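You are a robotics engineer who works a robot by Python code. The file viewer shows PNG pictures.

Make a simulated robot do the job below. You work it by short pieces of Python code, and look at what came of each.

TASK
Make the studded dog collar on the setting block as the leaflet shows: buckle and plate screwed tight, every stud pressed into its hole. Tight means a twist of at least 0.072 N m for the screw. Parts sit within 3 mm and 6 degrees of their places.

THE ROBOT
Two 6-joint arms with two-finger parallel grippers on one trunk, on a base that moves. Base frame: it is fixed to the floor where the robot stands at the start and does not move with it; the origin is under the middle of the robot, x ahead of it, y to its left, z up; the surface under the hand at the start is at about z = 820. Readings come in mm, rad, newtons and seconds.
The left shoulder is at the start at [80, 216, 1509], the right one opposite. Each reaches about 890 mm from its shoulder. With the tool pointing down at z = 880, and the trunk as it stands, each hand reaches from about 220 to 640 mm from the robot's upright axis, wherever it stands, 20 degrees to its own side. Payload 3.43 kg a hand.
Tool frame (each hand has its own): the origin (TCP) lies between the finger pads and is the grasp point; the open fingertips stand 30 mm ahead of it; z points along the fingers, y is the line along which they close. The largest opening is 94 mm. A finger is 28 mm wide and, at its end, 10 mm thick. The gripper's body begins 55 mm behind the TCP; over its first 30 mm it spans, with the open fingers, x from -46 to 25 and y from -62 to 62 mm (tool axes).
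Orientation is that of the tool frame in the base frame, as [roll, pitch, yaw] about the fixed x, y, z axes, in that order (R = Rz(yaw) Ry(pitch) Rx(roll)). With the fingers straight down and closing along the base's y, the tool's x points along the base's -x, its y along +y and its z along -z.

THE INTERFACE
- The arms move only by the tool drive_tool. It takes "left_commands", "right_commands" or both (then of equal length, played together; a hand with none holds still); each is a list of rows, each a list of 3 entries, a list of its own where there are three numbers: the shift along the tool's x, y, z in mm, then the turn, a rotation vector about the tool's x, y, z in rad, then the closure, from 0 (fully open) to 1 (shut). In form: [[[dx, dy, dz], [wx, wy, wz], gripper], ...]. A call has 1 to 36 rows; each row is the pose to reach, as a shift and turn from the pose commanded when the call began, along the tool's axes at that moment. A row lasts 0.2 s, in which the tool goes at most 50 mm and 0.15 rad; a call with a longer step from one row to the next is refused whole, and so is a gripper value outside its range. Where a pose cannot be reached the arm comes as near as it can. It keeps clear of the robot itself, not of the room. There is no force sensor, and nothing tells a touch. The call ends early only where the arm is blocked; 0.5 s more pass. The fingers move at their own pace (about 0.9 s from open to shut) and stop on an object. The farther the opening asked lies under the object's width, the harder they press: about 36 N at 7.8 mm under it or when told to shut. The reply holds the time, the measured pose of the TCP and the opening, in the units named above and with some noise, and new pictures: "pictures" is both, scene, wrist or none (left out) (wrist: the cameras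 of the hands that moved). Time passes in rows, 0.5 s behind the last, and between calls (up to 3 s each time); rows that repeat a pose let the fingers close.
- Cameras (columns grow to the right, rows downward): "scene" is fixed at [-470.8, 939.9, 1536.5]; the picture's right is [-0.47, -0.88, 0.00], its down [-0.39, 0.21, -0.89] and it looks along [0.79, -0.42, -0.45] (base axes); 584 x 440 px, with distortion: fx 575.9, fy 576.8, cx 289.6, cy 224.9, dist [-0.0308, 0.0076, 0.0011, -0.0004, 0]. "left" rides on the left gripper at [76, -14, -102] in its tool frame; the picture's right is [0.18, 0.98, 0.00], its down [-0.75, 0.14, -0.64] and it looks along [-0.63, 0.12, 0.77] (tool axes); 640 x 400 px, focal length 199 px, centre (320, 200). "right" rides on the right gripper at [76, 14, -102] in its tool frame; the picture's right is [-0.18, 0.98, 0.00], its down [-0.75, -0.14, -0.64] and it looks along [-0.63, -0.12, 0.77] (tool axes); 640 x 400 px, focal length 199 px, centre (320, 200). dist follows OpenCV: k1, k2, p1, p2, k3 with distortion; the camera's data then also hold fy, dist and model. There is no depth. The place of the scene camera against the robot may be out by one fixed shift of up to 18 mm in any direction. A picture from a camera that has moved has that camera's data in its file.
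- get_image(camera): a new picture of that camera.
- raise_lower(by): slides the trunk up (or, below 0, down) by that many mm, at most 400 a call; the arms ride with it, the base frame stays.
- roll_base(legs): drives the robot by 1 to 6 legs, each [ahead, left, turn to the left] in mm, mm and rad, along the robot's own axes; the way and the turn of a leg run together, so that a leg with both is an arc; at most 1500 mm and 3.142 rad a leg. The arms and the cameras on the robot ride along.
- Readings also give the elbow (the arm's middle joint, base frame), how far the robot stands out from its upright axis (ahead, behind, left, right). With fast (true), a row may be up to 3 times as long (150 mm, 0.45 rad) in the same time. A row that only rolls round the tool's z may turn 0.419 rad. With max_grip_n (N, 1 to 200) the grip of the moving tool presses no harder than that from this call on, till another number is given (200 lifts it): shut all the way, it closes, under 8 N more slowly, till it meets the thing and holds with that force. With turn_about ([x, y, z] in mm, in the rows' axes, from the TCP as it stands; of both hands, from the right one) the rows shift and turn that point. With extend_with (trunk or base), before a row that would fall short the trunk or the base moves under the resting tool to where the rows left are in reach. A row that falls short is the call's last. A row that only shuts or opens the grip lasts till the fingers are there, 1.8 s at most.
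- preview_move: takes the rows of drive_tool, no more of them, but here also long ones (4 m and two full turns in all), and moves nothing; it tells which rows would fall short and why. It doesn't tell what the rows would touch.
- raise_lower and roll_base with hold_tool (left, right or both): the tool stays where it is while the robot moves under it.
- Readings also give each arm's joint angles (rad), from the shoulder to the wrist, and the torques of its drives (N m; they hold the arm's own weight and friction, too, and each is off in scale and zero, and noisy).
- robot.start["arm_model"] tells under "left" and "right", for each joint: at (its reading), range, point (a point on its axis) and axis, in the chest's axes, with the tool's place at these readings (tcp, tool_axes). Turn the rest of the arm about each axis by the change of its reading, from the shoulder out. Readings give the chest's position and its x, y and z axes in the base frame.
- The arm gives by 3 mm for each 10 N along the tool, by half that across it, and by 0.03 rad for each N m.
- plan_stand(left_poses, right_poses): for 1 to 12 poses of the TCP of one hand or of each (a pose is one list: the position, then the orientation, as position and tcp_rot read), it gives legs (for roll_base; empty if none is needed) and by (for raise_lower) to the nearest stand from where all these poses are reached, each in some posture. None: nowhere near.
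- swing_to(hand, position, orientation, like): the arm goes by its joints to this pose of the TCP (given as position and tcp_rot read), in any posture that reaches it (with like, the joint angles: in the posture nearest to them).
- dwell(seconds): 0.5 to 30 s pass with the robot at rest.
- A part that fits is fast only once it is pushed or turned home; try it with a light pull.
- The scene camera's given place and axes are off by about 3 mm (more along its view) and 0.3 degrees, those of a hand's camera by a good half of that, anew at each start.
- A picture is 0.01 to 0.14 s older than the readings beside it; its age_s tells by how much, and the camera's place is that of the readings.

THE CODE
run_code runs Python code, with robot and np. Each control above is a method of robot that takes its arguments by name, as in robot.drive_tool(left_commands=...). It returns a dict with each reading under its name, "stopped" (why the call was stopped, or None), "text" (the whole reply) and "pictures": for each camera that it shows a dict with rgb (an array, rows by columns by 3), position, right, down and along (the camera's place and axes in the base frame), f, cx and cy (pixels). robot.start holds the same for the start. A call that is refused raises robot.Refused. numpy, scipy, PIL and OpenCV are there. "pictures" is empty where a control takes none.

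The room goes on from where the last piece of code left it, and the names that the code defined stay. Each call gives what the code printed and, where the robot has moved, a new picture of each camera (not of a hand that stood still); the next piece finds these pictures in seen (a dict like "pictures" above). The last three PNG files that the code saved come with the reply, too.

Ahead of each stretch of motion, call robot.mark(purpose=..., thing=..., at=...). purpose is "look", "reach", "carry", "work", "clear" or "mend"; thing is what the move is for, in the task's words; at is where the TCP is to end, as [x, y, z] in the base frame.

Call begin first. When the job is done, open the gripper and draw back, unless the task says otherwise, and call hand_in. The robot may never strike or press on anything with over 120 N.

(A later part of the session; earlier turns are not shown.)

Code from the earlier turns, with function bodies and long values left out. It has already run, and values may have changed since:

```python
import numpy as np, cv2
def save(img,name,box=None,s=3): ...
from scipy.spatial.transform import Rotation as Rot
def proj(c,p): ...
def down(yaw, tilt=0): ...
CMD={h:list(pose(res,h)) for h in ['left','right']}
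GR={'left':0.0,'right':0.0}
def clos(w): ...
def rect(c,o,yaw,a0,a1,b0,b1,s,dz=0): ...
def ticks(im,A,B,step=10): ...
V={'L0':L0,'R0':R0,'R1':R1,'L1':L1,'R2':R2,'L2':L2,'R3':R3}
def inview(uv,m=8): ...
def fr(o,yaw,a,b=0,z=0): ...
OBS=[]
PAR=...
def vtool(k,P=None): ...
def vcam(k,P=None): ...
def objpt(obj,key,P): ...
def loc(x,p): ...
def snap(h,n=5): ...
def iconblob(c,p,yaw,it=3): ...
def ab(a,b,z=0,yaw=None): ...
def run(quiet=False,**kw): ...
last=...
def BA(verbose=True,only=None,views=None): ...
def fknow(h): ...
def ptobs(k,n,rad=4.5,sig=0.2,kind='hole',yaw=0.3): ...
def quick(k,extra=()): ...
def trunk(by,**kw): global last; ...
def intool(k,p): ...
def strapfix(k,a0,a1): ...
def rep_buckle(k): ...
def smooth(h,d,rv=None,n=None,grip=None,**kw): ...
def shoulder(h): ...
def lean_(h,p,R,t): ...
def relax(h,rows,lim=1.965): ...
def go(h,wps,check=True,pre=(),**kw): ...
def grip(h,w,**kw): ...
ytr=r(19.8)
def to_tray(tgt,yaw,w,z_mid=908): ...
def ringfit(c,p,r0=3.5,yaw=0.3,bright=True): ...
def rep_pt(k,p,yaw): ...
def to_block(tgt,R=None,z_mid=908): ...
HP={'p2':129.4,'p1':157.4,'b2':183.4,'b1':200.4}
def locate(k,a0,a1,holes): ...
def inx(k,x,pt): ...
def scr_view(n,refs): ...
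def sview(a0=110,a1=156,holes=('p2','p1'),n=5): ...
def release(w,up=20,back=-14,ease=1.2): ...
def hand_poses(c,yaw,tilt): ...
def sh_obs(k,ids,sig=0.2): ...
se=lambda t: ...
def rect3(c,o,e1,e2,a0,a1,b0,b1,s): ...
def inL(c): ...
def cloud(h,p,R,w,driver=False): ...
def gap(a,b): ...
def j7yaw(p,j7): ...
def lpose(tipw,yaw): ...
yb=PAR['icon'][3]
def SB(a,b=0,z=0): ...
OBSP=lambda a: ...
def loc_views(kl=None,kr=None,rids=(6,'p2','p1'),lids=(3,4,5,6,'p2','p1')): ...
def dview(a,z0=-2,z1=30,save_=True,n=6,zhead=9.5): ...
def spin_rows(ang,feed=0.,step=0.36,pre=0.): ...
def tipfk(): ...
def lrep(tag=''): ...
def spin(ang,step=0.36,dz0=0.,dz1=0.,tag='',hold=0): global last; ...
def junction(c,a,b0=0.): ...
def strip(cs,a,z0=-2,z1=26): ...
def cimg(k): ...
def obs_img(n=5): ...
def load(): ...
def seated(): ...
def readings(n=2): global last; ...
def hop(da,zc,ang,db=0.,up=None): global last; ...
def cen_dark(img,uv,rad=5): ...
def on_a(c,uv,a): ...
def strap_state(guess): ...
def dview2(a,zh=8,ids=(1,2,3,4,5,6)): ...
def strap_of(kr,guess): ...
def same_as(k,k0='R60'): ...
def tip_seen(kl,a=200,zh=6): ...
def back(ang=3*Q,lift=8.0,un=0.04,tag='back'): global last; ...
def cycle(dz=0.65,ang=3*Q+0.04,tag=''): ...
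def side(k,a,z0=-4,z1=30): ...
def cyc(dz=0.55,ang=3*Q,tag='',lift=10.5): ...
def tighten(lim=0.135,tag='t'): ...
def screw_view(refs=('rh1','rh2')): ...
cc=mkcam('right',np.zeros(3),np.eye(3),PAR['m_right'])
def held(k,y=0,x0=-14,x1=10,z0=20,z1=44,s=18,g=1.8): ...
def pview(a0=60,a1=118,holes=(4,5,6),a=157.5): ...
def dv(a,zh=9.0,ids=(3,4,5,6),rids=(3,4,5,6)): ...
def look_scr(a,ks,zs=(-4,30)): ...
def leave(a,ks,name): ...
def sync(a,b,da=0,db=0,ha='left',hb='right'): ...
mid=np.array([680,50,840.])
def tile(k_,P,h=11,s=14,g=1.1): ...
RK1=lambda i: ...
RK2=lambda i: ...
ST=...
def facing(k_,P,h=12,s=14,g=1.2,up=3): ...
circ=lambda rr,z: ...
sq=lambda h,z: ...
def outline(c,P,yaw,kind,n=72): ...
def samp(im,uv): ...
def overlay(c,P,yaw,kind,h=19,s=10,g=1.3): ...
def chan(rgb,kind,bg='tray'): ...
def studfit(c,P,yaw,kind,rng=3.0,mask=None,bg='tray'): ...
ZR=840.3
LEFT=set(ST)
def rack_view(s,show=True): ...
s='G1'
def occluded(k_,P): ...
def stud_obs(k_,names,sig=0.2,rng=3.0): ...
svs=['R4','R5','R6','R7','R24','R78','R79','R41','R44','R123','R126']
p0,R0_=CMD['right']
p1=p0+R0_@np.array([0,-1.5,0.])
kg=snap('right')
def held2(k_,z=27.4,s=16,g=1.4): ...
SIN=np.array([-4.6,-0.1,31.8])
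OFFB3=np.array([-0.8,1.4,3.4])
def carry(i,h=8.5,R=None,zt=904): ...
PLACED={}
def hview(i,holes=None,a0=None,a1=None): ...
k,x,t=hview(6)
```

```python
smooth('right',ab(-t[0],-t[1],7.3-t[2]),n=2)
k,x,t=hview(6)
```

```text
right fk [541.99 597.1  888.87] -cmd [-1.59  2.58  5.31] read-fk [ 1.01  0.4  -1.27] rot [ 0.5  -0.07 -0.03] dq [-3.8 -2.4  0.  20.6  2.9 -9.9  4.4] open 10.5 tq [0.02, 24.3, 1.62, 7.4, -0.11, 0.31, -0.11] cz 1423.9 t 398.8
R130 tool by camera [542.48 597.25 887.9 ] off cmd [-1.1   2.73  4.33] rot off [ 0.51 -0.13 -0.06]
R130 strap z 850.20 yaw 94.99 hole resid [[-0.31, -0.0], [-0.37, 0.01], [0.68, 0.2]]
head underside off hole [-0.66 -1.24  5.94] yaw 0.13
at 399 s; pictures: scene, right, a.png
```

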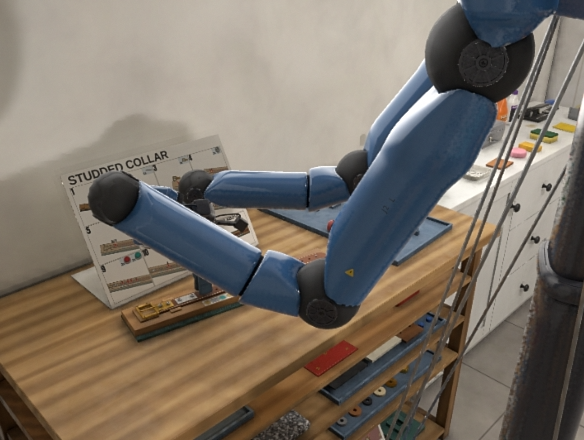

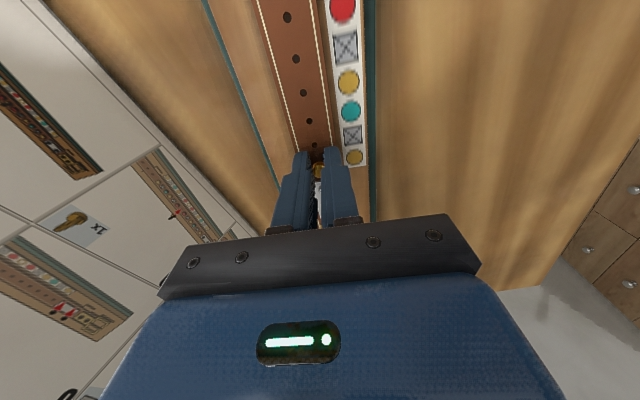

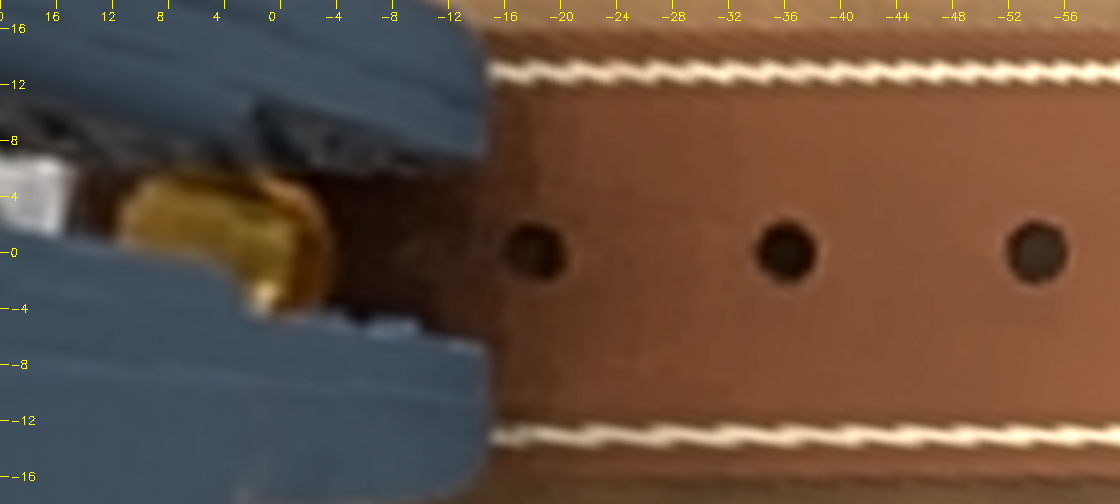

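```python
def hview(i,holes=None,a0=None,a1=None):
    a=i*17.9; k=snap('right'); holes=[j for j in range(i-4,i-1) if j>=-6 and j not in PLACED] if holes is None else holes
    c=vcam(k); holes=[j for j in holes if inview(proj(c,SB(HP[j] if isinstance(j,str) else j*17.9,0,0)),12)]
    x=locate(k,a-62 if a0 is None else a0,a-18 if a1 is None else a1,holes); t=inx(k,x,SIN)-[a,0,0]; print('head underside off hole',t,'yaw',np.degrees(np.arctan2(-vtool(k)[1][1,0],-vtool(k)[1][0,0])-x[3]).round(2))
    save((ticks(*rect(vcam(k),fr(x[:3],x[3],a),x[3],-60,20,-18,18,14)[:3],4)*1.4).clip(0,255),'a.png',s=1); return k,x,t
smooth('right',ab(0.3,1.1,0),n=1)
k,x,t=hview(6)
```

```text
right fk [543.63 596.86 888.64] -cmd [-1.02  1.94  5.08] read-fk [-0.93  0.14 -2.54] rot [ 0.5  -0.07 -0.09] dq [-2.3 -3.4  0.  21.6  2.9 -9.9  3.9] open 10.5 tq [-0.48, 24.24, 1.38, 7.63, 0.03, 0.29, -0.12] cz 1423.8 t 399.2
R131 tool by camera [541.53 596.81 886.86] off cmd [-3.12  1.89  3.3 ] rot off [ 0.49 -0.04 -0.05]
R131 strap z 849.70 yaw 94.93 hole resid [[-0.06, 0.16], [0.09, 0.14], [-0.03, 0.1]]
head underside off hole [-0.57  0.11  5.4 ] yaw 0.2
at 399 s; pictures: scene, a.png
```

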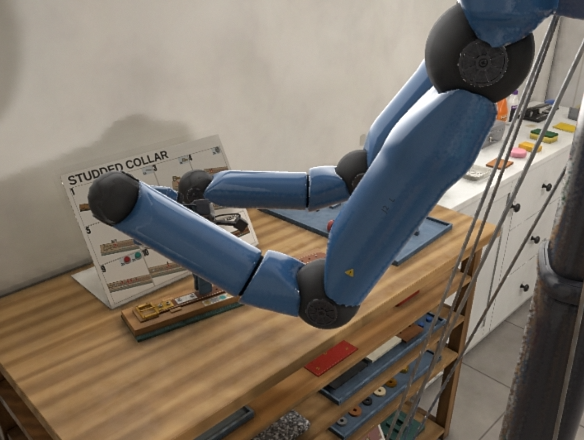

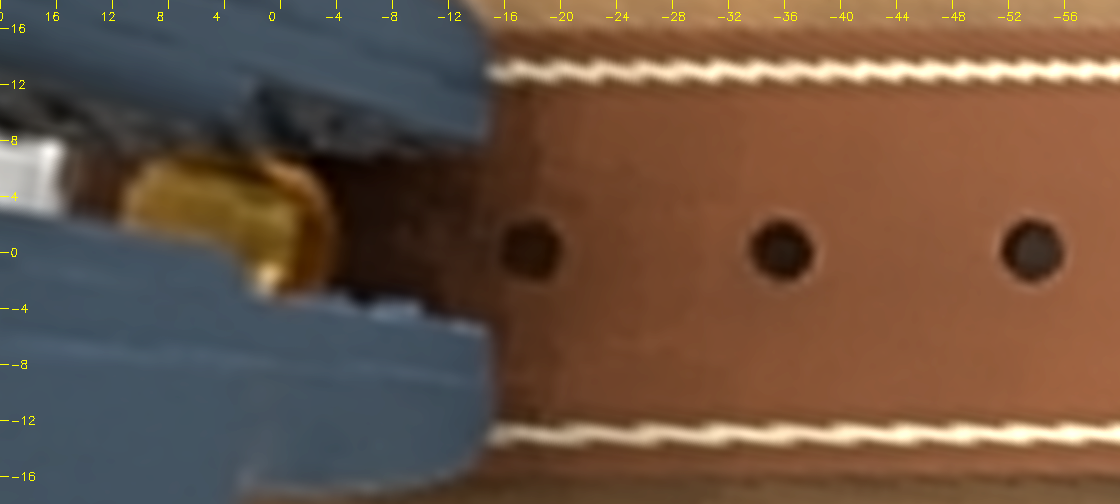

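```python
robot.mark(purpose='work',thing='gold stud',at=[float(x) for x in CMD['right'][0]+[0,0,-6]])
smooth('right',ab(0.7,0,-3.0),n=2)
k,x,t=hview(6)
if t[2]<3.6 and np.hypot(*t[:2])<1.0:
    smooth('right',ab(0,0,-3.0),n=2)
    k,x,t=hview(6)
```

```text
right fk [543.64 596.88 885.23] -cmd [-0.94  1.26  4.66] read-fk [ 1.16  1.12 -1.03] rot [ 0.45 -0.04 -0.09] dq [ -1.6  -4.9   0.   22.6   2.9 -10.5   3.1] open 10.5 tq [-0.41, 24.23, 1.99, 7.34, -0.15, 0.36, 0.0] cz 1423.8 t 400.1
R132 tool by camera [543.98 598.63 882.99] off cmd [-0.61  3.01  2.42] rot off [ 0.5  -0.15 -0.1 ]
R132 strap z 848.37 yaw 94.95 hole resid [[-0.03, 0.02], [0.03, 0.0], [0.01, 0.03]]
head underside off hole [0.01 0.35 2.86] yaw 0.14
right fk [543.81 597.21 883.01] -cmd [-0.77  1.59  5.44] read-fk [-0.11 -0.91 -1.31] rot [ 0.6  -0.12 -0.09] dq [ -1.6  -6.3   0.   27.4   2.9 -10.9   3.1] open 10.5 tq [-0.73, 22.56, 1.43, 6.79, -0.08, 0.31, -0.07] cz 1423.9 t 400.7
R133 tool by camera [544.01 597.89 882.32] off cmd [-0.57  2.27  4.76] rot off [ 0.53 -0.09 -0.06]
R133 strap z 850.35 yaw 95.00 hole resid [[-0.05, 0.07], [0.02, 0.02], [0.03, -0.0]]
head underside off hole [-0.09  0.19  0.21] yaw 0.12
at 401 s; pictures: scene, right, a.png
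```

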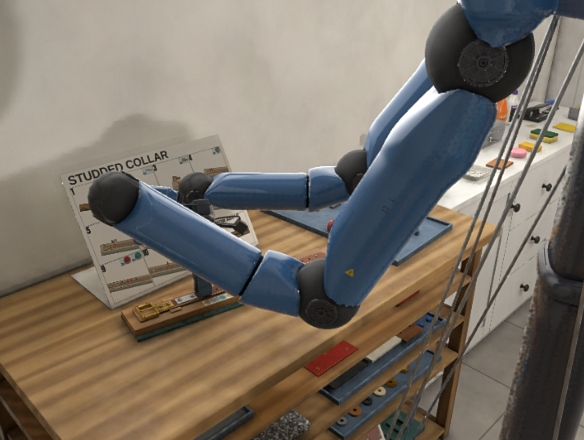

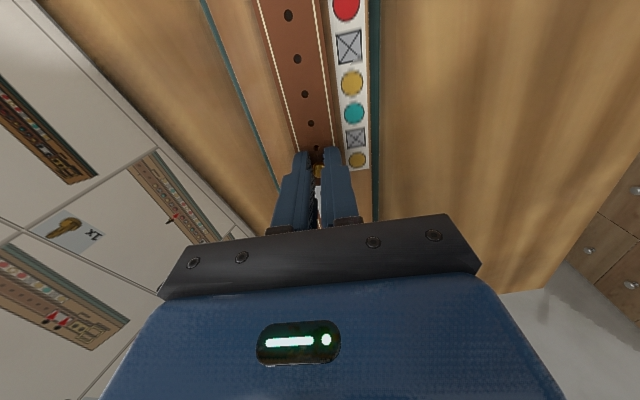

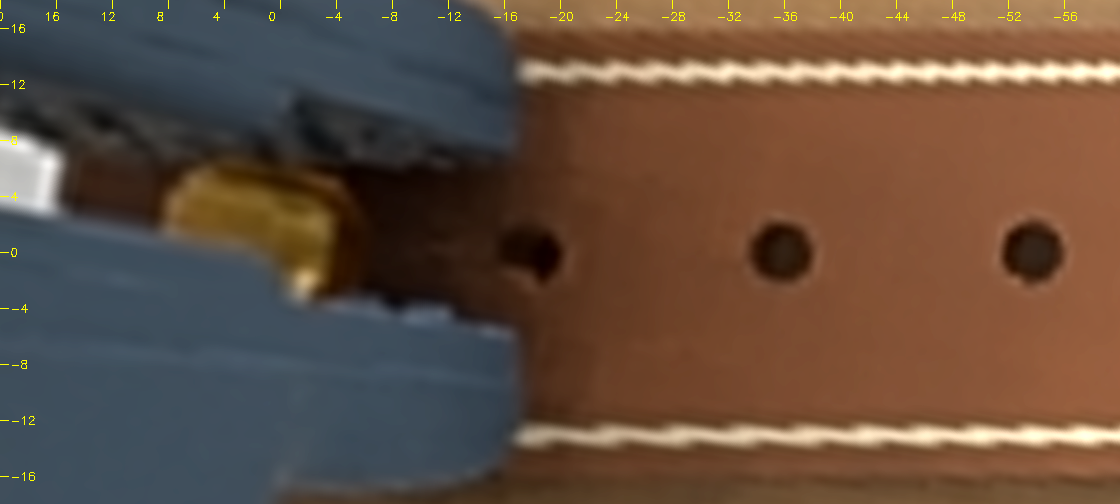

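```python
for d in (3.5,3.5):
    smooth('right',ab(0,0,-d),n=2)
    k,x,t=hview(6)
save(np.hstack([held2(k_) for k_ in ('R131','R133',k)]),'b.png',s=1.2)
```

```text
right fk [543.38 598.15 881.81] -cmd [-1.21  2.53  7.75] read-fk [ 0.12 -1.45 -0.01] rot [ 0.55  0.16 -0.04] dq [ -1.6  -3.1   0.   29.5   6.9 -19.2   2.1] open 10.5 tq [-0.3, 19.83, 1.68, 5.27, -0.52, 1.1, -0.03] cz 1424.4 t 401.4
R134 tool by camera [543.3  598.2  880.71] off cmd [-1.29  2.58  6.64] rot off [ 0.6  -0.02 -0.14]
R134 strap z 848.63 yaw 94.89 hole resid [[-0.03, 0.04], [0.05, -0.03], [-0.01, 0.01]]
head underside off hole [ 0.39 -0.05  0.33] yaw 0.15
right fk [543.8  598.94 881.28] -cmd [-0.79  3.32 10.71] read-fk [-0.3  -2.24  0.42] rot [ 0.65  0.11 -0.04] dq [ -1.6  -3.1   0.   38.9   6.9 -26.5   2.1] open 10.5 tq [-0.2, 17.05, 1.48, 4.17, -0.46, 1.43, 0.02] cz 1424.8 t 402.0
R135 tool by camera [543.33 598.17 880.65] off cmd [-1.26  2.56 10.09] rot off [ 0.7  -0.08 -0.15]
R135 strap z 848.61 yaw 94.89 hole resid [[-0.04, 0.06], [0.05, -0.04], [-0.01, 0.0]]
head underside off hole [ 0.42 -0.03  0.3 ] yaw 0.14
at 402 s; pictures: scene, a.png, b.png
```

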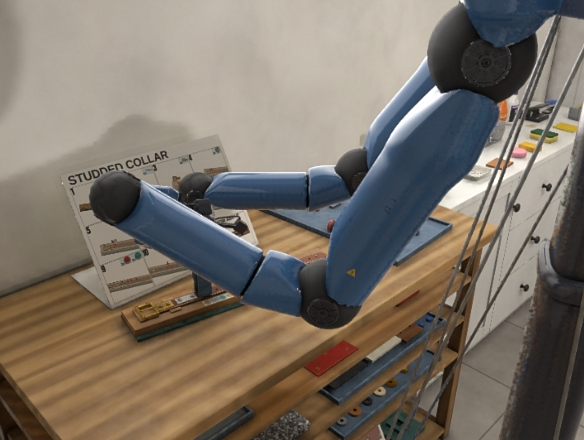

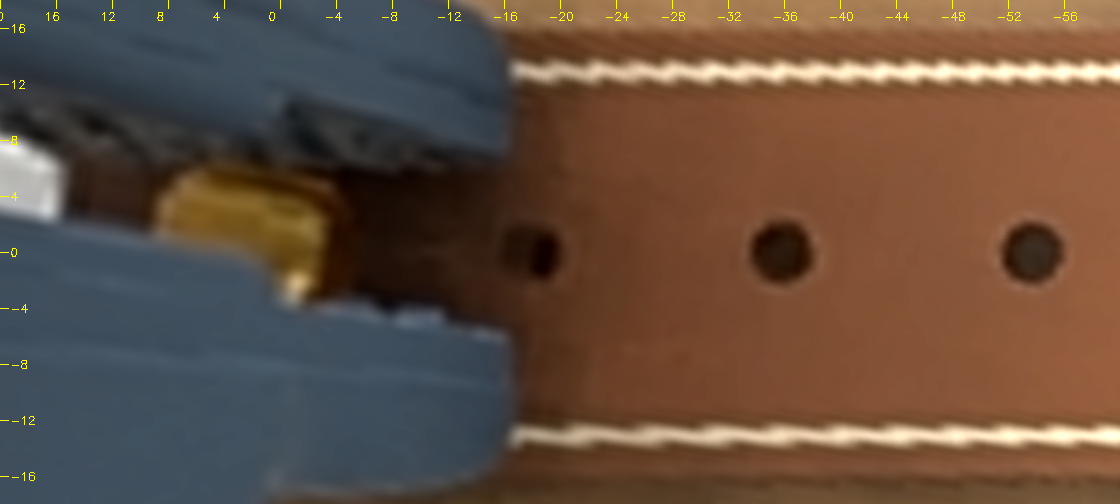

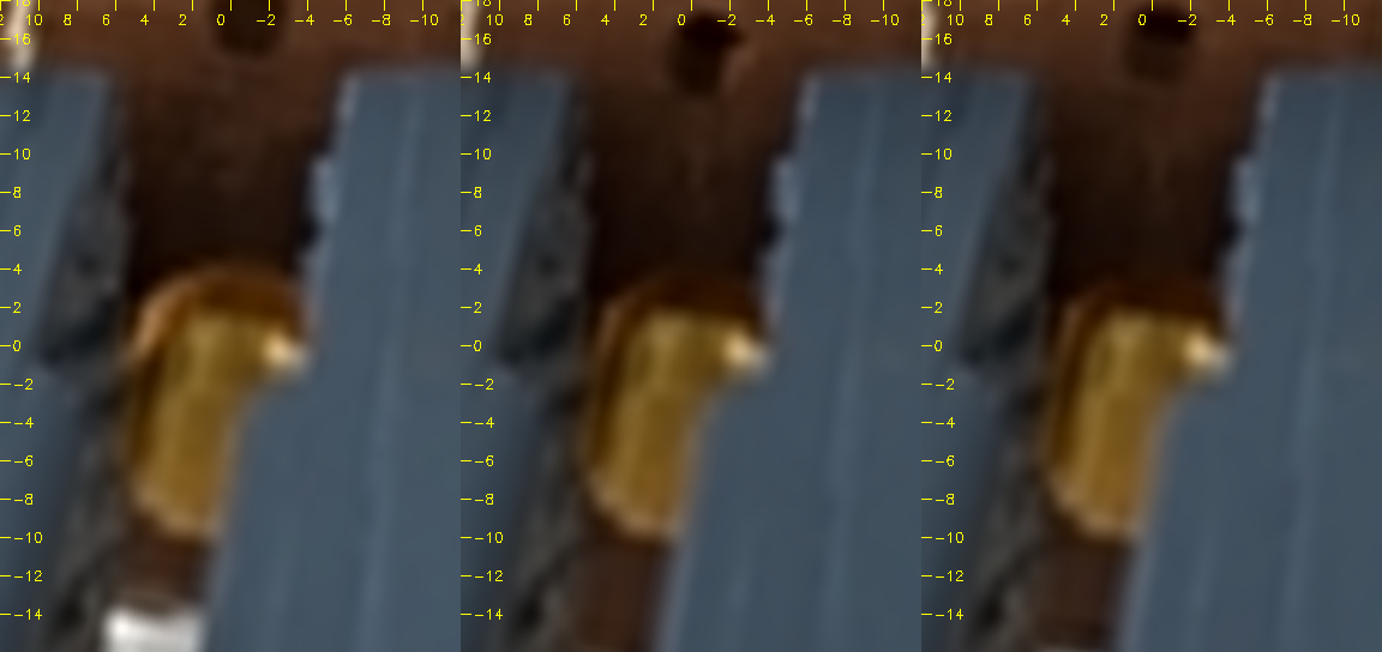

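```python
for d in (4,4):
    smooth('right',ab(0,0,-d),n=2)
    k,x,t=hview(6)
save(np.hstack([held2(k_) for k_ in ('R131','R135',k)]),'b.png',s=1.2)
```

```text
right fk [544.13 599.58 879.47] -cmd [-0.45  3.97 12.91] read-fk [-0.03 -2.78  0.53] rot [ 0.76  0.05 -0.04] dq [ -1.6  -3.6   0.   46.8   6.9 -31.9   2.1] open 10.6 tq [0.01, 15.02, 1.69, 3.74, -0.38, 1.66, -0.02] cz 1424.7 t 402.8
R136 tool by camera [543.28 597.87 881.29] off cmd [-1.3   2.25 14.73] rot off [ 0.8  -0.07 -0.06]
R136 strap z 850.73 yaw 94.96 hole resid [[-0.06, 0.04], [0.04, -0.01], [0.02, -0.01]]
head underside off hole [ 0.66 -0.01 -1.17] yaw 0.16
right fk [544.73 600.72 878.93] -cmd [ 0.14  5.1  16.36] read-fk [-0.53 -3.32 -0.43] rot [ 0.76  0.05 -0.04] dq [ -1.6  -1.4   0.   54.1   6.9 -41.5   2.1] open 10.5 tq [-0.77, 9.69, 1.72, 1.88, -0.25, 1.62, -0.01] cz 1424.1 t 403.5
R137 tool by camera [543.19 598.11 879.55] off cmd [-1.4   2.49 16.98] rot off [ 0.76 -0.15 -0.03]
R137 strap z 849.91 yaw 95.03 hole resid [[-0.01, 0.08], [0.01, 0.04], [0.0, 0.08]]
head underside off hole [ 0.84 -0.02 -2.09] yaw 0.12
at 403 s; pictures: scene, a.png, b.png
```

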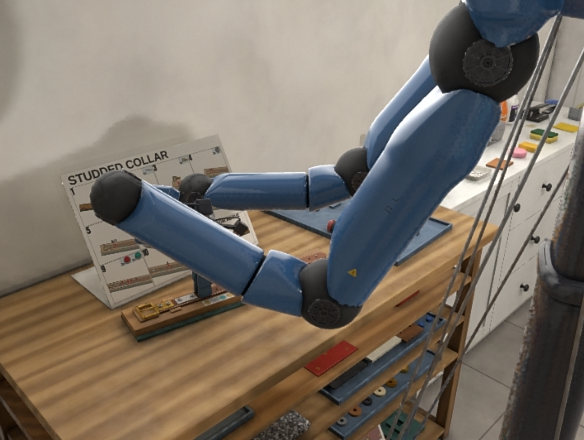

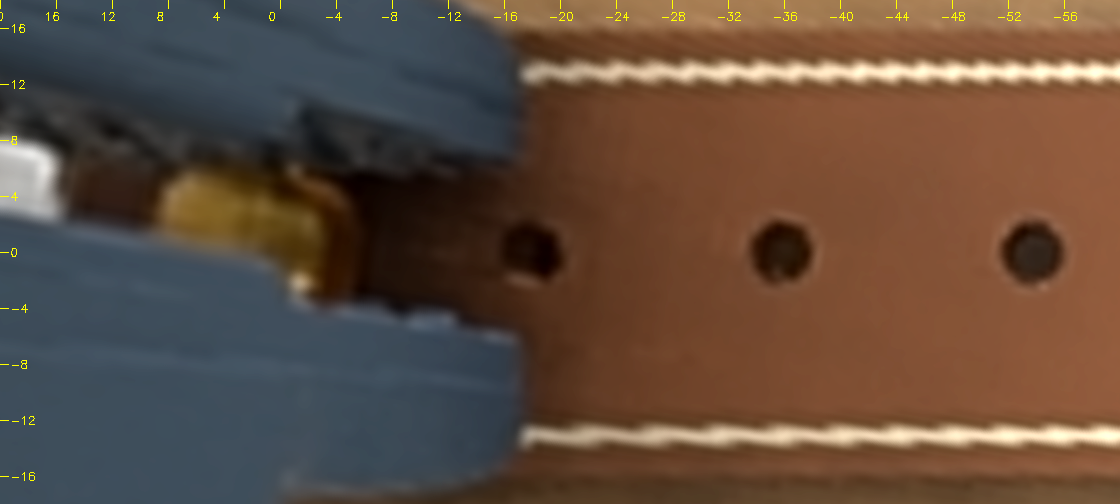

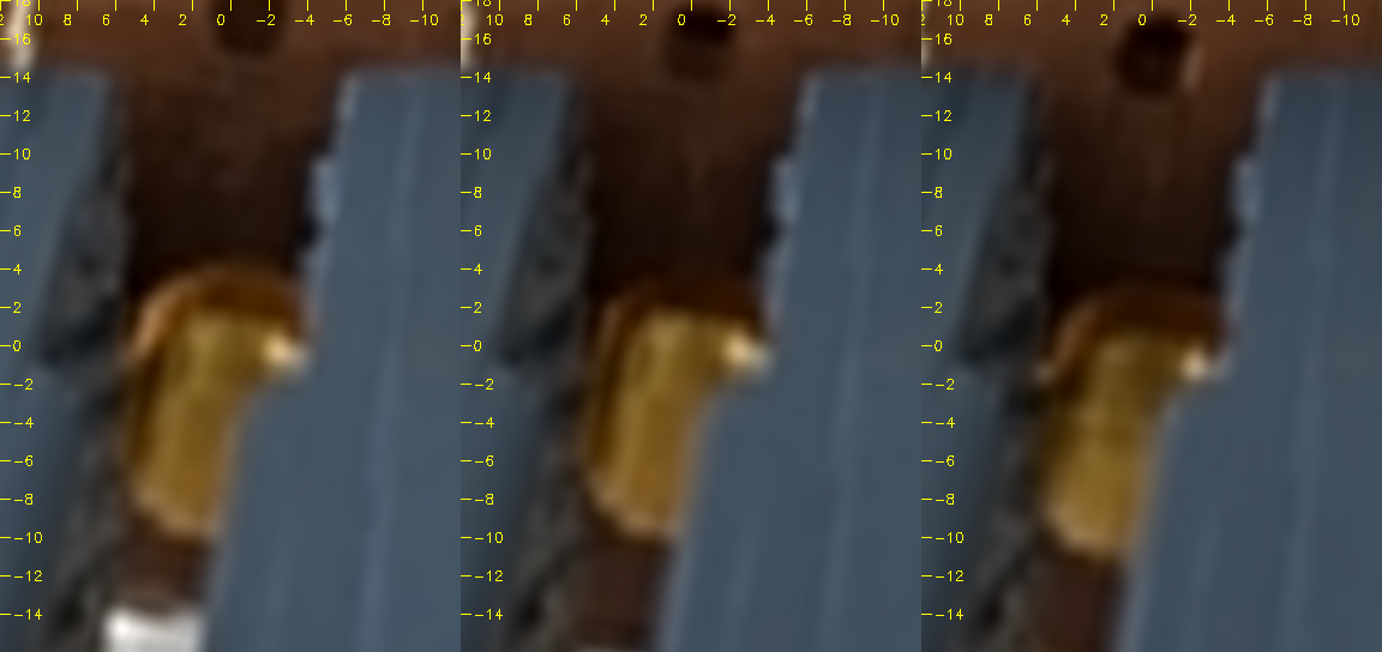

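```python
smooth('right',ab(0,0,15.6),n=4)
k,x,t=hview(6)
def strap_lift(k_):
    """height of the strap over the block, from the icons and the stitches in one view"""
    c=vcam(k_); x=V[k_]['strap']; pit=[]
    ids=[i for i in range(-6,7) if inview(proj(c,objpt('icon',i,PAR)),20) and not occluded(k_,objpt('icon',i,PAR))]
    ps=np.array([iconblob(c,objpt('icon',i,PAR),PAR['icon'][3])[1] for i in ids]); l=np.array([loc(x,p) for p in ps])
    e=loc(x,c['position']); sc_=np.polyfit(ids,l[:,0],1)[0]/PAR['pitch'][0]
    zb=e[2]-(e[2]-l[0,2])/sc_; l2=e+(l-e)/sc_
    print(k_,ids,'block top under strap top %.2f'%zb,'icon a off %.2f b %.2f'%(np.mean(l2[:,0]-np.array(ids)*PAR['pitch'][0]),l2[:,1].mean()))
for k_ in ('R131','R133','R135','R137',k): strap_lift(k_)
save(np.hstack([held2(k_) for k_ in ('R133','R137',k)]),'b.png',s=1.2)
save(np.hstack([(V[k_]['rgb'][0:200,250:390]*1.3).clip(0,255) for k_ in ('R133','R137',k)]),'c.png',s=3.5)
```

```text
right fk [543.33 598.04 882.04] -cmd [-1.26  2.43  3.87] read-fk [-0.93  1.46 -1.54] rot [ 0.65  0.11 -0.03] dq [-1.6 -3.   0.  17.1  6.9 -4.8  2.1] open 10.5 tq [1.26, 24.91, 1.57, 8.74, -0.8, 0.09, -0.08] cz 1423.5 t 404.7
R138 tool by camera [541.88 598.83 881.2 ] off cmd [-2.71  3.21  3.03] rot off [0.6  0.1  0.02]
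R138 strap z 851.36 yaw 95.04 hole resid [[-0.04, 0.09], [-0.01, 0.08], [0.06, 0.09]]
head underside off hole [ 0.86 -0.   -1.91] yaw 0.15
R131 [2, 3, 4, 5] block top under strap top -4.62 icon a off 0.36 b -29.15
R133 [2, 3, 4, 5, 6] block top under strap top -4.48 icon a off 0.41 b -29.27
R135 [2, 3, 4, 5, 6] block top under strap top -4.51 icon a off 0.40 b -29.26
R137 [2, 3, 4, 5, 6] block top under strap top -4.43 icon a off 0.35 b -29.27
R138 [2, 3, 4, 5] block top under strap top -5.98 icon a off 0.52 b -29.38
at 405 s; pictures: scene, a.png, b.png, c.png
```

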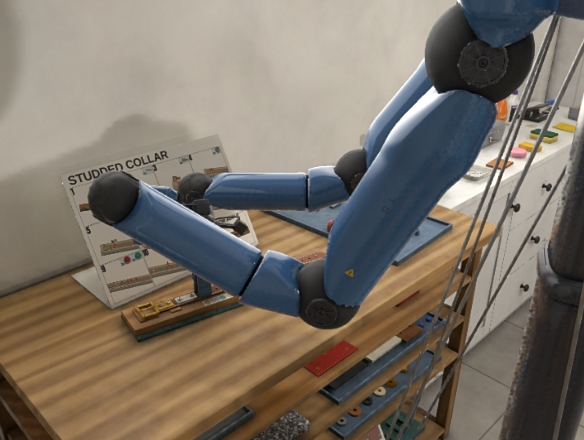

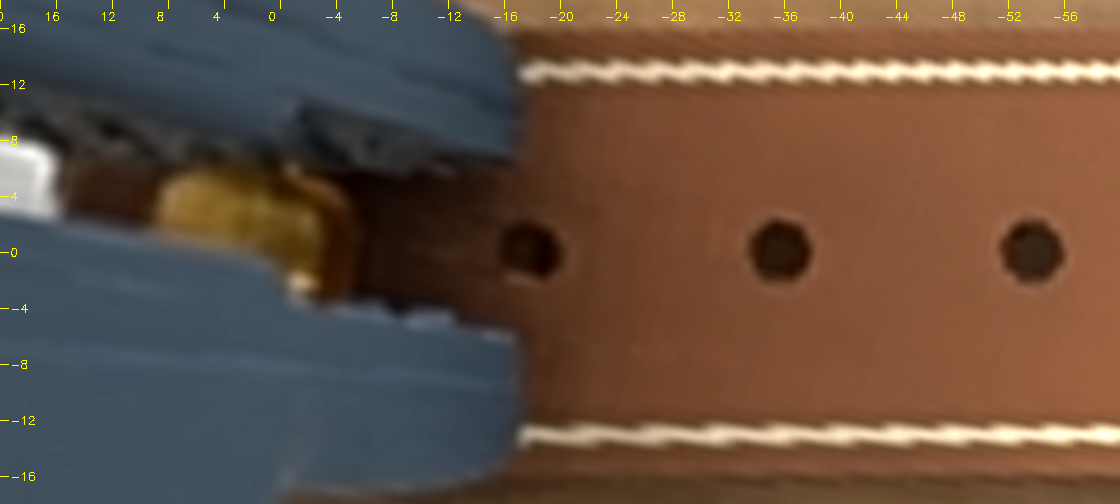

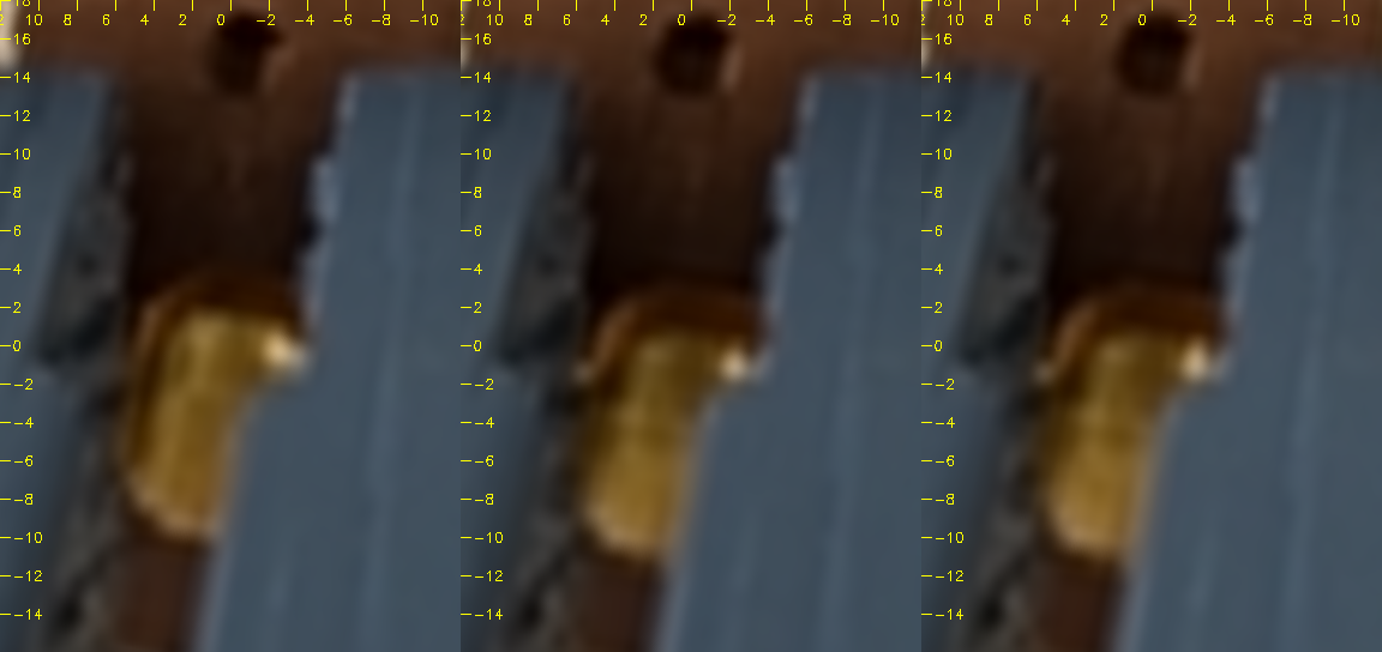

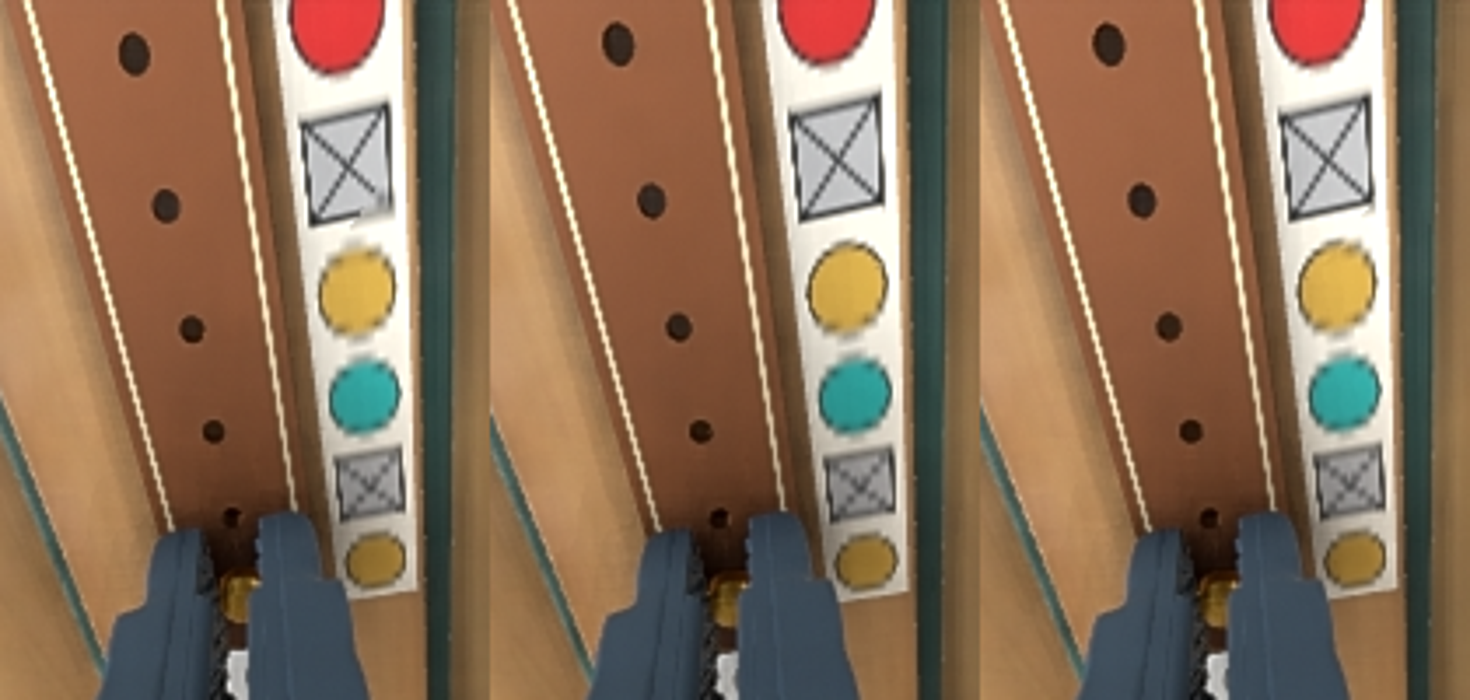

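```python
ks_=('R131','R133','R134','R135','R136','R137')
save(np.hstack([held2(k_,s=12,g=1.8) for k_ in ks_]),'b.png',s=1)
def onstrap(k_,i,z=4.0,g=1.8,s=12):
    x=V[k_]['strap']; im,A,Bm,_=rect(vcam(k_),fr(x[:3],x[3],i*17.9,0,z),x[3],-12,12,-12,12,s); return ticks((im*g).clip(0,255),A,Bm,2)
save(np.hstack([onstrap(k_,6) for k_ in ks_]),'a.png',s=1)
def prof(k_):
    c=dict(cc); c['rgb']=V[k_]['rgb']; im,A,Bm,Pw=rect3(c,[0,0,27.4],np.array([0,-1.,0]),np.array([1.,0,0]),1,3.2,-14,6,20); g=im[...,1].mean(1); xs=Bm[:,0]
    d=np.gradient(cv2.GaussianBlur(g[:,None],(0,0),4)[:,0]); i0=np.argmax(d*(xs>-2)); i1=np.argmin(d*(xs<-7)); return xs[i0].round(2),xs[i1].round(2)
print([(k_,prof(k_)) for k_ in ks_+('R138',)])
```

```text
[('R131', (np.float64(3.75), np.float64(-9.9))), ('R133', (np.float64(1.4), np.float64(-9.9))), ('R134', (np.float64(1.4), np.float64(-9.9))), ('R135', (np.float64(1.4), np.float64(-9.9))), ('R136', (np.float64(0.7), np.float64(-10.9))), ('R137', (np.float64(0.3), np.float64(-10.75))), ('R138', (np.float64(0.3), np.float64(-10.75)))]
at 405 s; pictures: b.png, a.png
```

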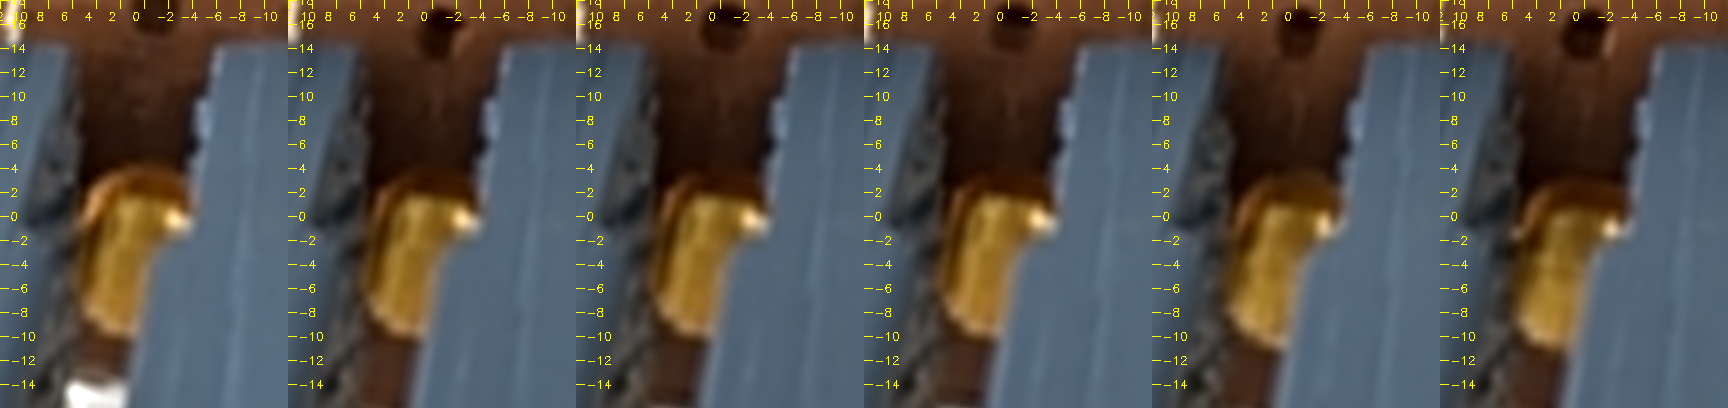

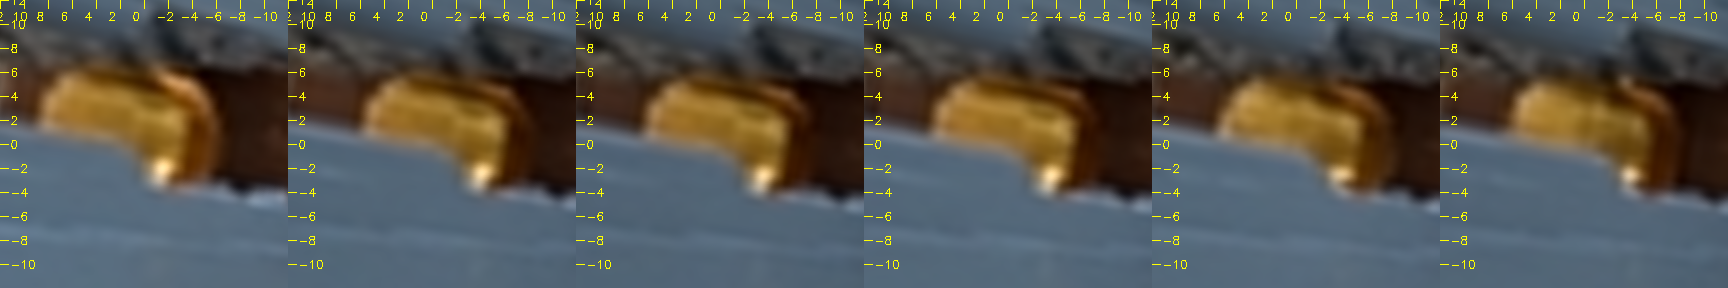

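```python
p0,R0_=CMD['right']; g=GR['right']
run(right=[(p0+ab(-0.5,0,-1.8),R0_,g),(p0+ab(-0.5,0,-2.4),R0_,g),(p0+ab(-0.5,0,-2.4),R0_,clos(18))],quiet=True)
smooth('right',ab(2,0,9.5),n=2)
k,x,t=hview(6); strap_lift(k); c=vcam(k)
q=studfit(c,fr(x[:3],x[3],6*17.9),x[3],'G',bg='strap'); print('stud off',loc(x,q)-[107.4,0,0]); K6a=k
save(np.hstack([overlay(c,q,x[3],'G',h=20,s=12,g=1.8),onstrap(k,6,s=20)]),'b.png',s=1)
```

```text
right fk [544.03 599.39 889.52] -cmd [-0.42  2.28  4.25] read-fk [ 2.57 -0.29 -2.32] rot [ 0.35  0.27 -0.03] dq [-0.   2.6  0.   9.1  6.9 -8.4  0.6] open 17.3 tq [-0.82, 23.78, 1.42, 7.42, -0.11, 0.06, -0.08] cz 1423.6 t 406.7
R139 tool by camera [544.61 598.81 888.23] off cmd [0.16 1.7  2.96] rot off [ 0.26  0.17 -0.03]
R139 strap z 849.67 yaw 95.05 hole resid [[-0.03, 0.03], [0.01, 0.08], [0.02, -0.01]]
head underside off hole [1.52 1.34 6.77] yaw 0.1
R139 [2, 3, 4, 5] block top under strap top -4.49 icon a off 0.40 b -29.33
stud off [0.65 0.32 0.  ]
at 407 s; pictures: scene, right, a.png, b.png
```

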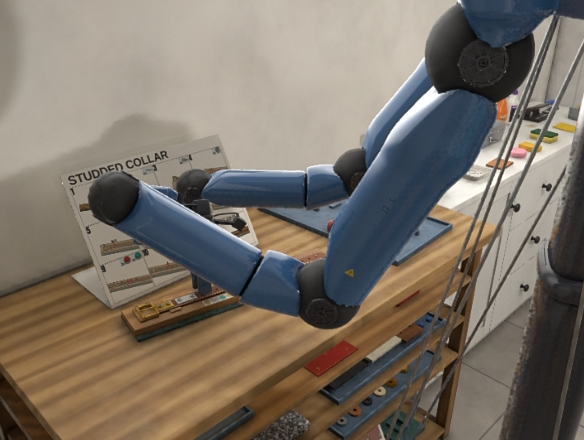

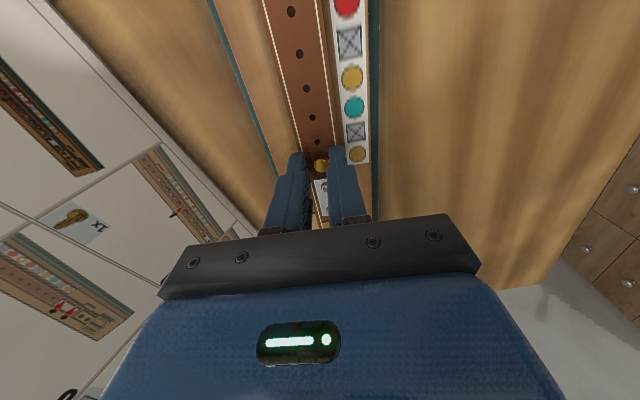

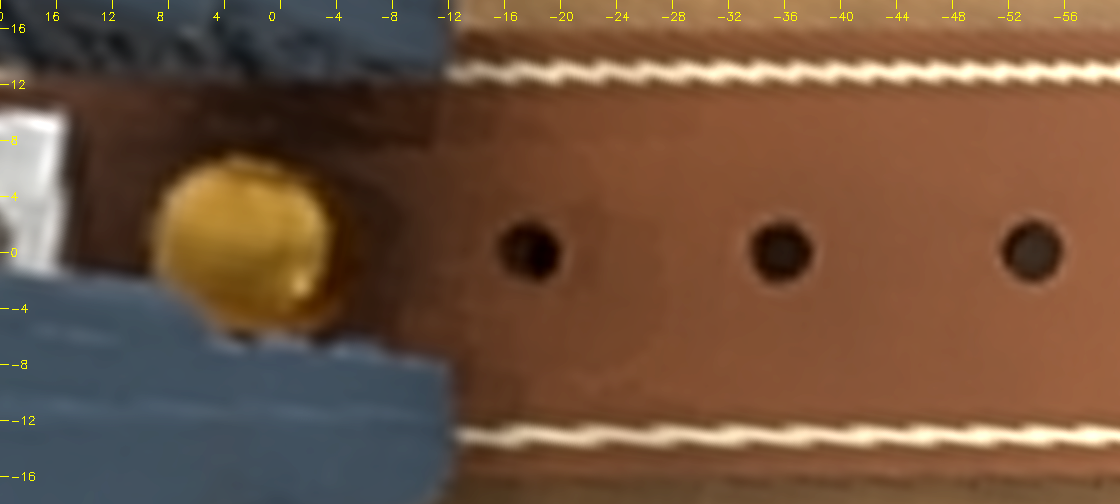

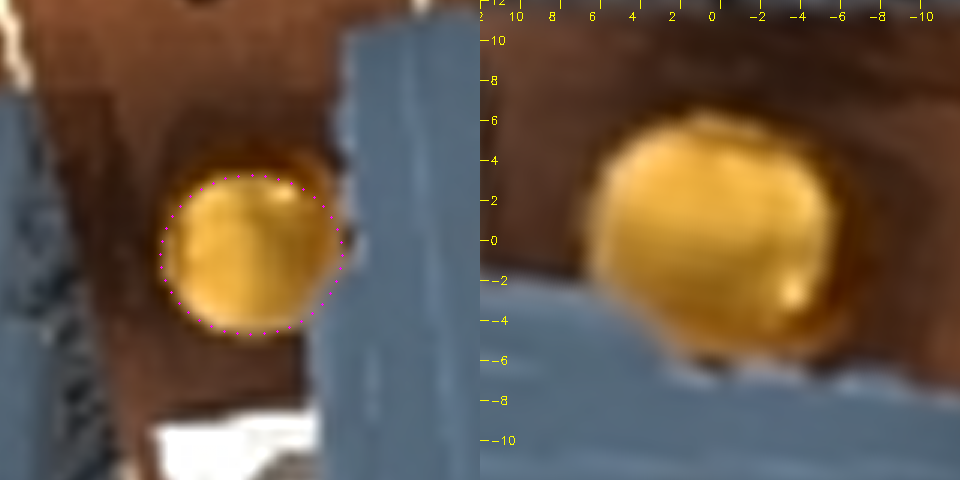

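```python
def ftip(i,**kw):
    k,x,t=hview(i,**kw); f=inx(k,x,[0,0,30])-[i*17.9,0,0]; print('   fingertips',f,'tq2',last['right_joint torques'][1]); return k,x,f
p0,R0_=CMD['right']
run(right=[(p0+ab(0,-1.2,0),R0_,1.0)],quiet=True); grip('right',0,quiet=True) if last['right_opening']>2 else None
print(last['right_opening'])
for d in (5.0,5,5,5):
    smooth('right',ab(0,0,-d),n=2,quiet=True); k,x,f=ftip(6)
```

```text
0.0
R140 tool by camera [542.92 598.77 885.22] off cmd [-0.33  1.77  4.95] rot off [ 0.18  0.24 -0.05]
R140 strap z 849.19 yaw 95.05 hole resid [[-0.03, 0.01], [-0.03, 0.0], [0.06, -0.04]]
head underside off hole [1.19 0.24 4.24] yaw 0.08
   fingertips [-3.42  0.15  6.03] tq2 22.02
R141 tool by camera [543.57 598.13 886.21] off cmd [ 0.31  1.13 10.95] rot off [ 0.67 -0.09 -0.09]
R141 strap z 850.24 yaw 95.01 hole resid [[-0.02, -0.0], [-0.01, 0.01], [0.02, -0.05]]
head underside off hole [1.19 0.22 4.23] yaw 0.08
   fingertips [-3.43  0.12  5.98] tq2 15.54
R142 tool by camera [542.86 598.6  885.84] off cmd [-0.39  1.6  15.57] rot off [ 0.82 -0.24 -0.03]
R142 strap z 849.96 yaw 95.08 hole resid [[-0.01, -0.0], [-0.03, 0.02], [0.04, -0.06]]
head underside off hole [1.21 0.24 4.14] yaw 0.07
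   fingertips [-3.42  0.13  5.88] tq2 12.02
R143 tool by camera [542.84 598.62 885.72] off cmd [-0.42  1.61 20.45] rot off [ 0.94 -0.34 -0.04]
R143 strap z 849.91 yaw 95.07 hole resid [[-0.0, 0.01], [-0.02, 0.01], [0.02, -0.05]]
head underside off hole [1.23 0.25 4.08] yaw 0.07
   fingertips [-3.4   0.14  5.81] tq2 7.97
at 410 s; pictures: scene, right, left, a.png
```

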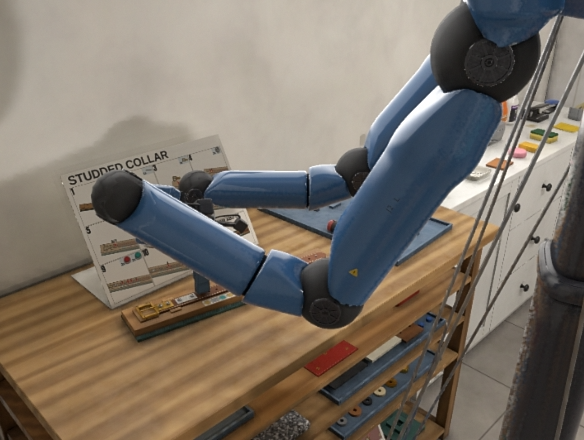

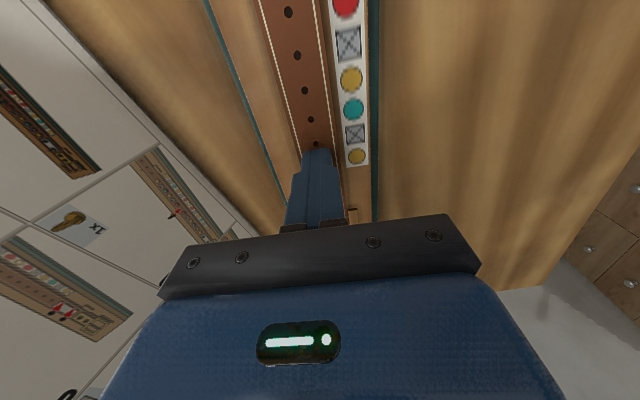

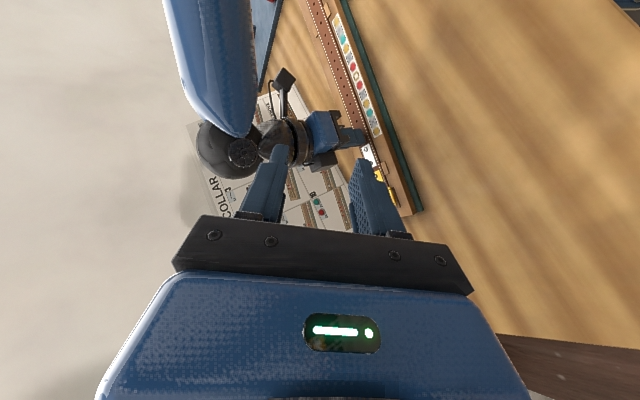

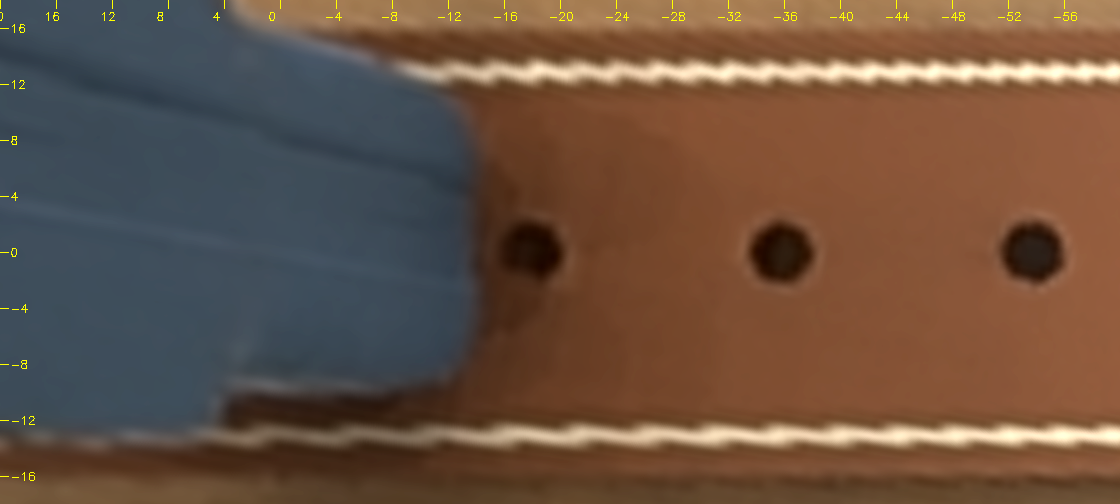

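```python
PLACED[6]='G'
OFFS=np.array([-1.4,2.6,-0.6])
def fetch(s,xo,h=2.0,w=22,name='gold stud',lift_first=True,yaw=None):
    yaw=ytr if yaw is None else yaw
    tgt=fr(ST[s],ytr,xo,0,30+h)-OFFS; p0=CMD['right'][0]; m=0.5*(p0+tgt)
    robot.mark(purpose='reach',thing=name,at=[float(x) for x in fr(ST[s],ytr,xo,0,31)])
    wps=[(np.r_[p0[:2],897],None,None),(np.r_[p0[:2]+(tgt-p0)[:2]*0.07,905],None,clos(w)),(np.r_[m[0]-8,m[1],908],Rot.from_matrix([CMD['right'][1],down(yaw)]).mean().as_matrix(),None),(np.r_[tgt[:2]+(p0-tgt)[:2]*0.012,906],down(yaw),None),(tgt,None,None)]
    go('right',wps,blend=14)
def rview(s):
    k=snap('right'); used=stud_obs(k,LEFT,rng=4.0); c=vcam(k)
    for e in set(ST)-LEFT:
        P=ST[e]+[0,0,-0.55]; uv=proj(c,P)
        if inview(uv,15) and not any(occluded(k,fr(P,ytr,a,b)) for a,b in ((4,0),(-4,0),(0,4),(0,-4))) and np.linalg.norm(P-c['position'])<190 and loc(np.r_[ST[s],ytr],P)[0]<-20:
            PAR['p_h'+e]=P; ptobs(k,'h'+e,3.8,0.25,yaw=ytr); used.append('h'+e)
    quick(k); st=intool(k,ST[s]); tf,Rf=fknow('right')
    print(used,'v',PAR['v_'+k][:3]); print(s,'in tool',st,'| fk tip height %.2f'%(tf[2]+30*Rf[2,2]-ZR))
    c=vcam(k); save(np.hstack([overlay(c,ST[s],ytr,s[0] if s!='RG' else 'G',h=30,s=8),cv2.resize((c['rgb'][0:240,200:440]*1.2).clip(0,255).astype(np.uint8),(480,480),interpolation=cv2.INTER_CUBIC)]),'a.png',s=1)
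    return k,st
s='G2'; fetch(s,-3.0); k,st=rview(s)
```

```text
right fk [703.06  23.59 873.52] -cmd [-1.81  0.34  0.62] read-fk [ 0.34  0.21 -2.52] rot [0.55 0.03 0.01] dq [ 4.9 -3.5  0.   6.4  9.3 -5.9 -3.9] open 22.2 tq [-0.56, 16.61, 1.45, 7.86, 0.03, -0.07, -0.12] cz 1425.0 t 413.8
R144 tool by camera [702.8   23.1  873.63] off cmd [-2.06 -0.16  0.73] rot off [ 0.42 -0.03 -0.02]
['R1', 'G2', 'T2', 'P3', 'hG1'] v [-0.37  0.7  -0.65]
G2 in tool [-4.57  1.35 32.7 ] | fk tip height 3.22
at 414 s; pictures: scene, right, left, a.png
```

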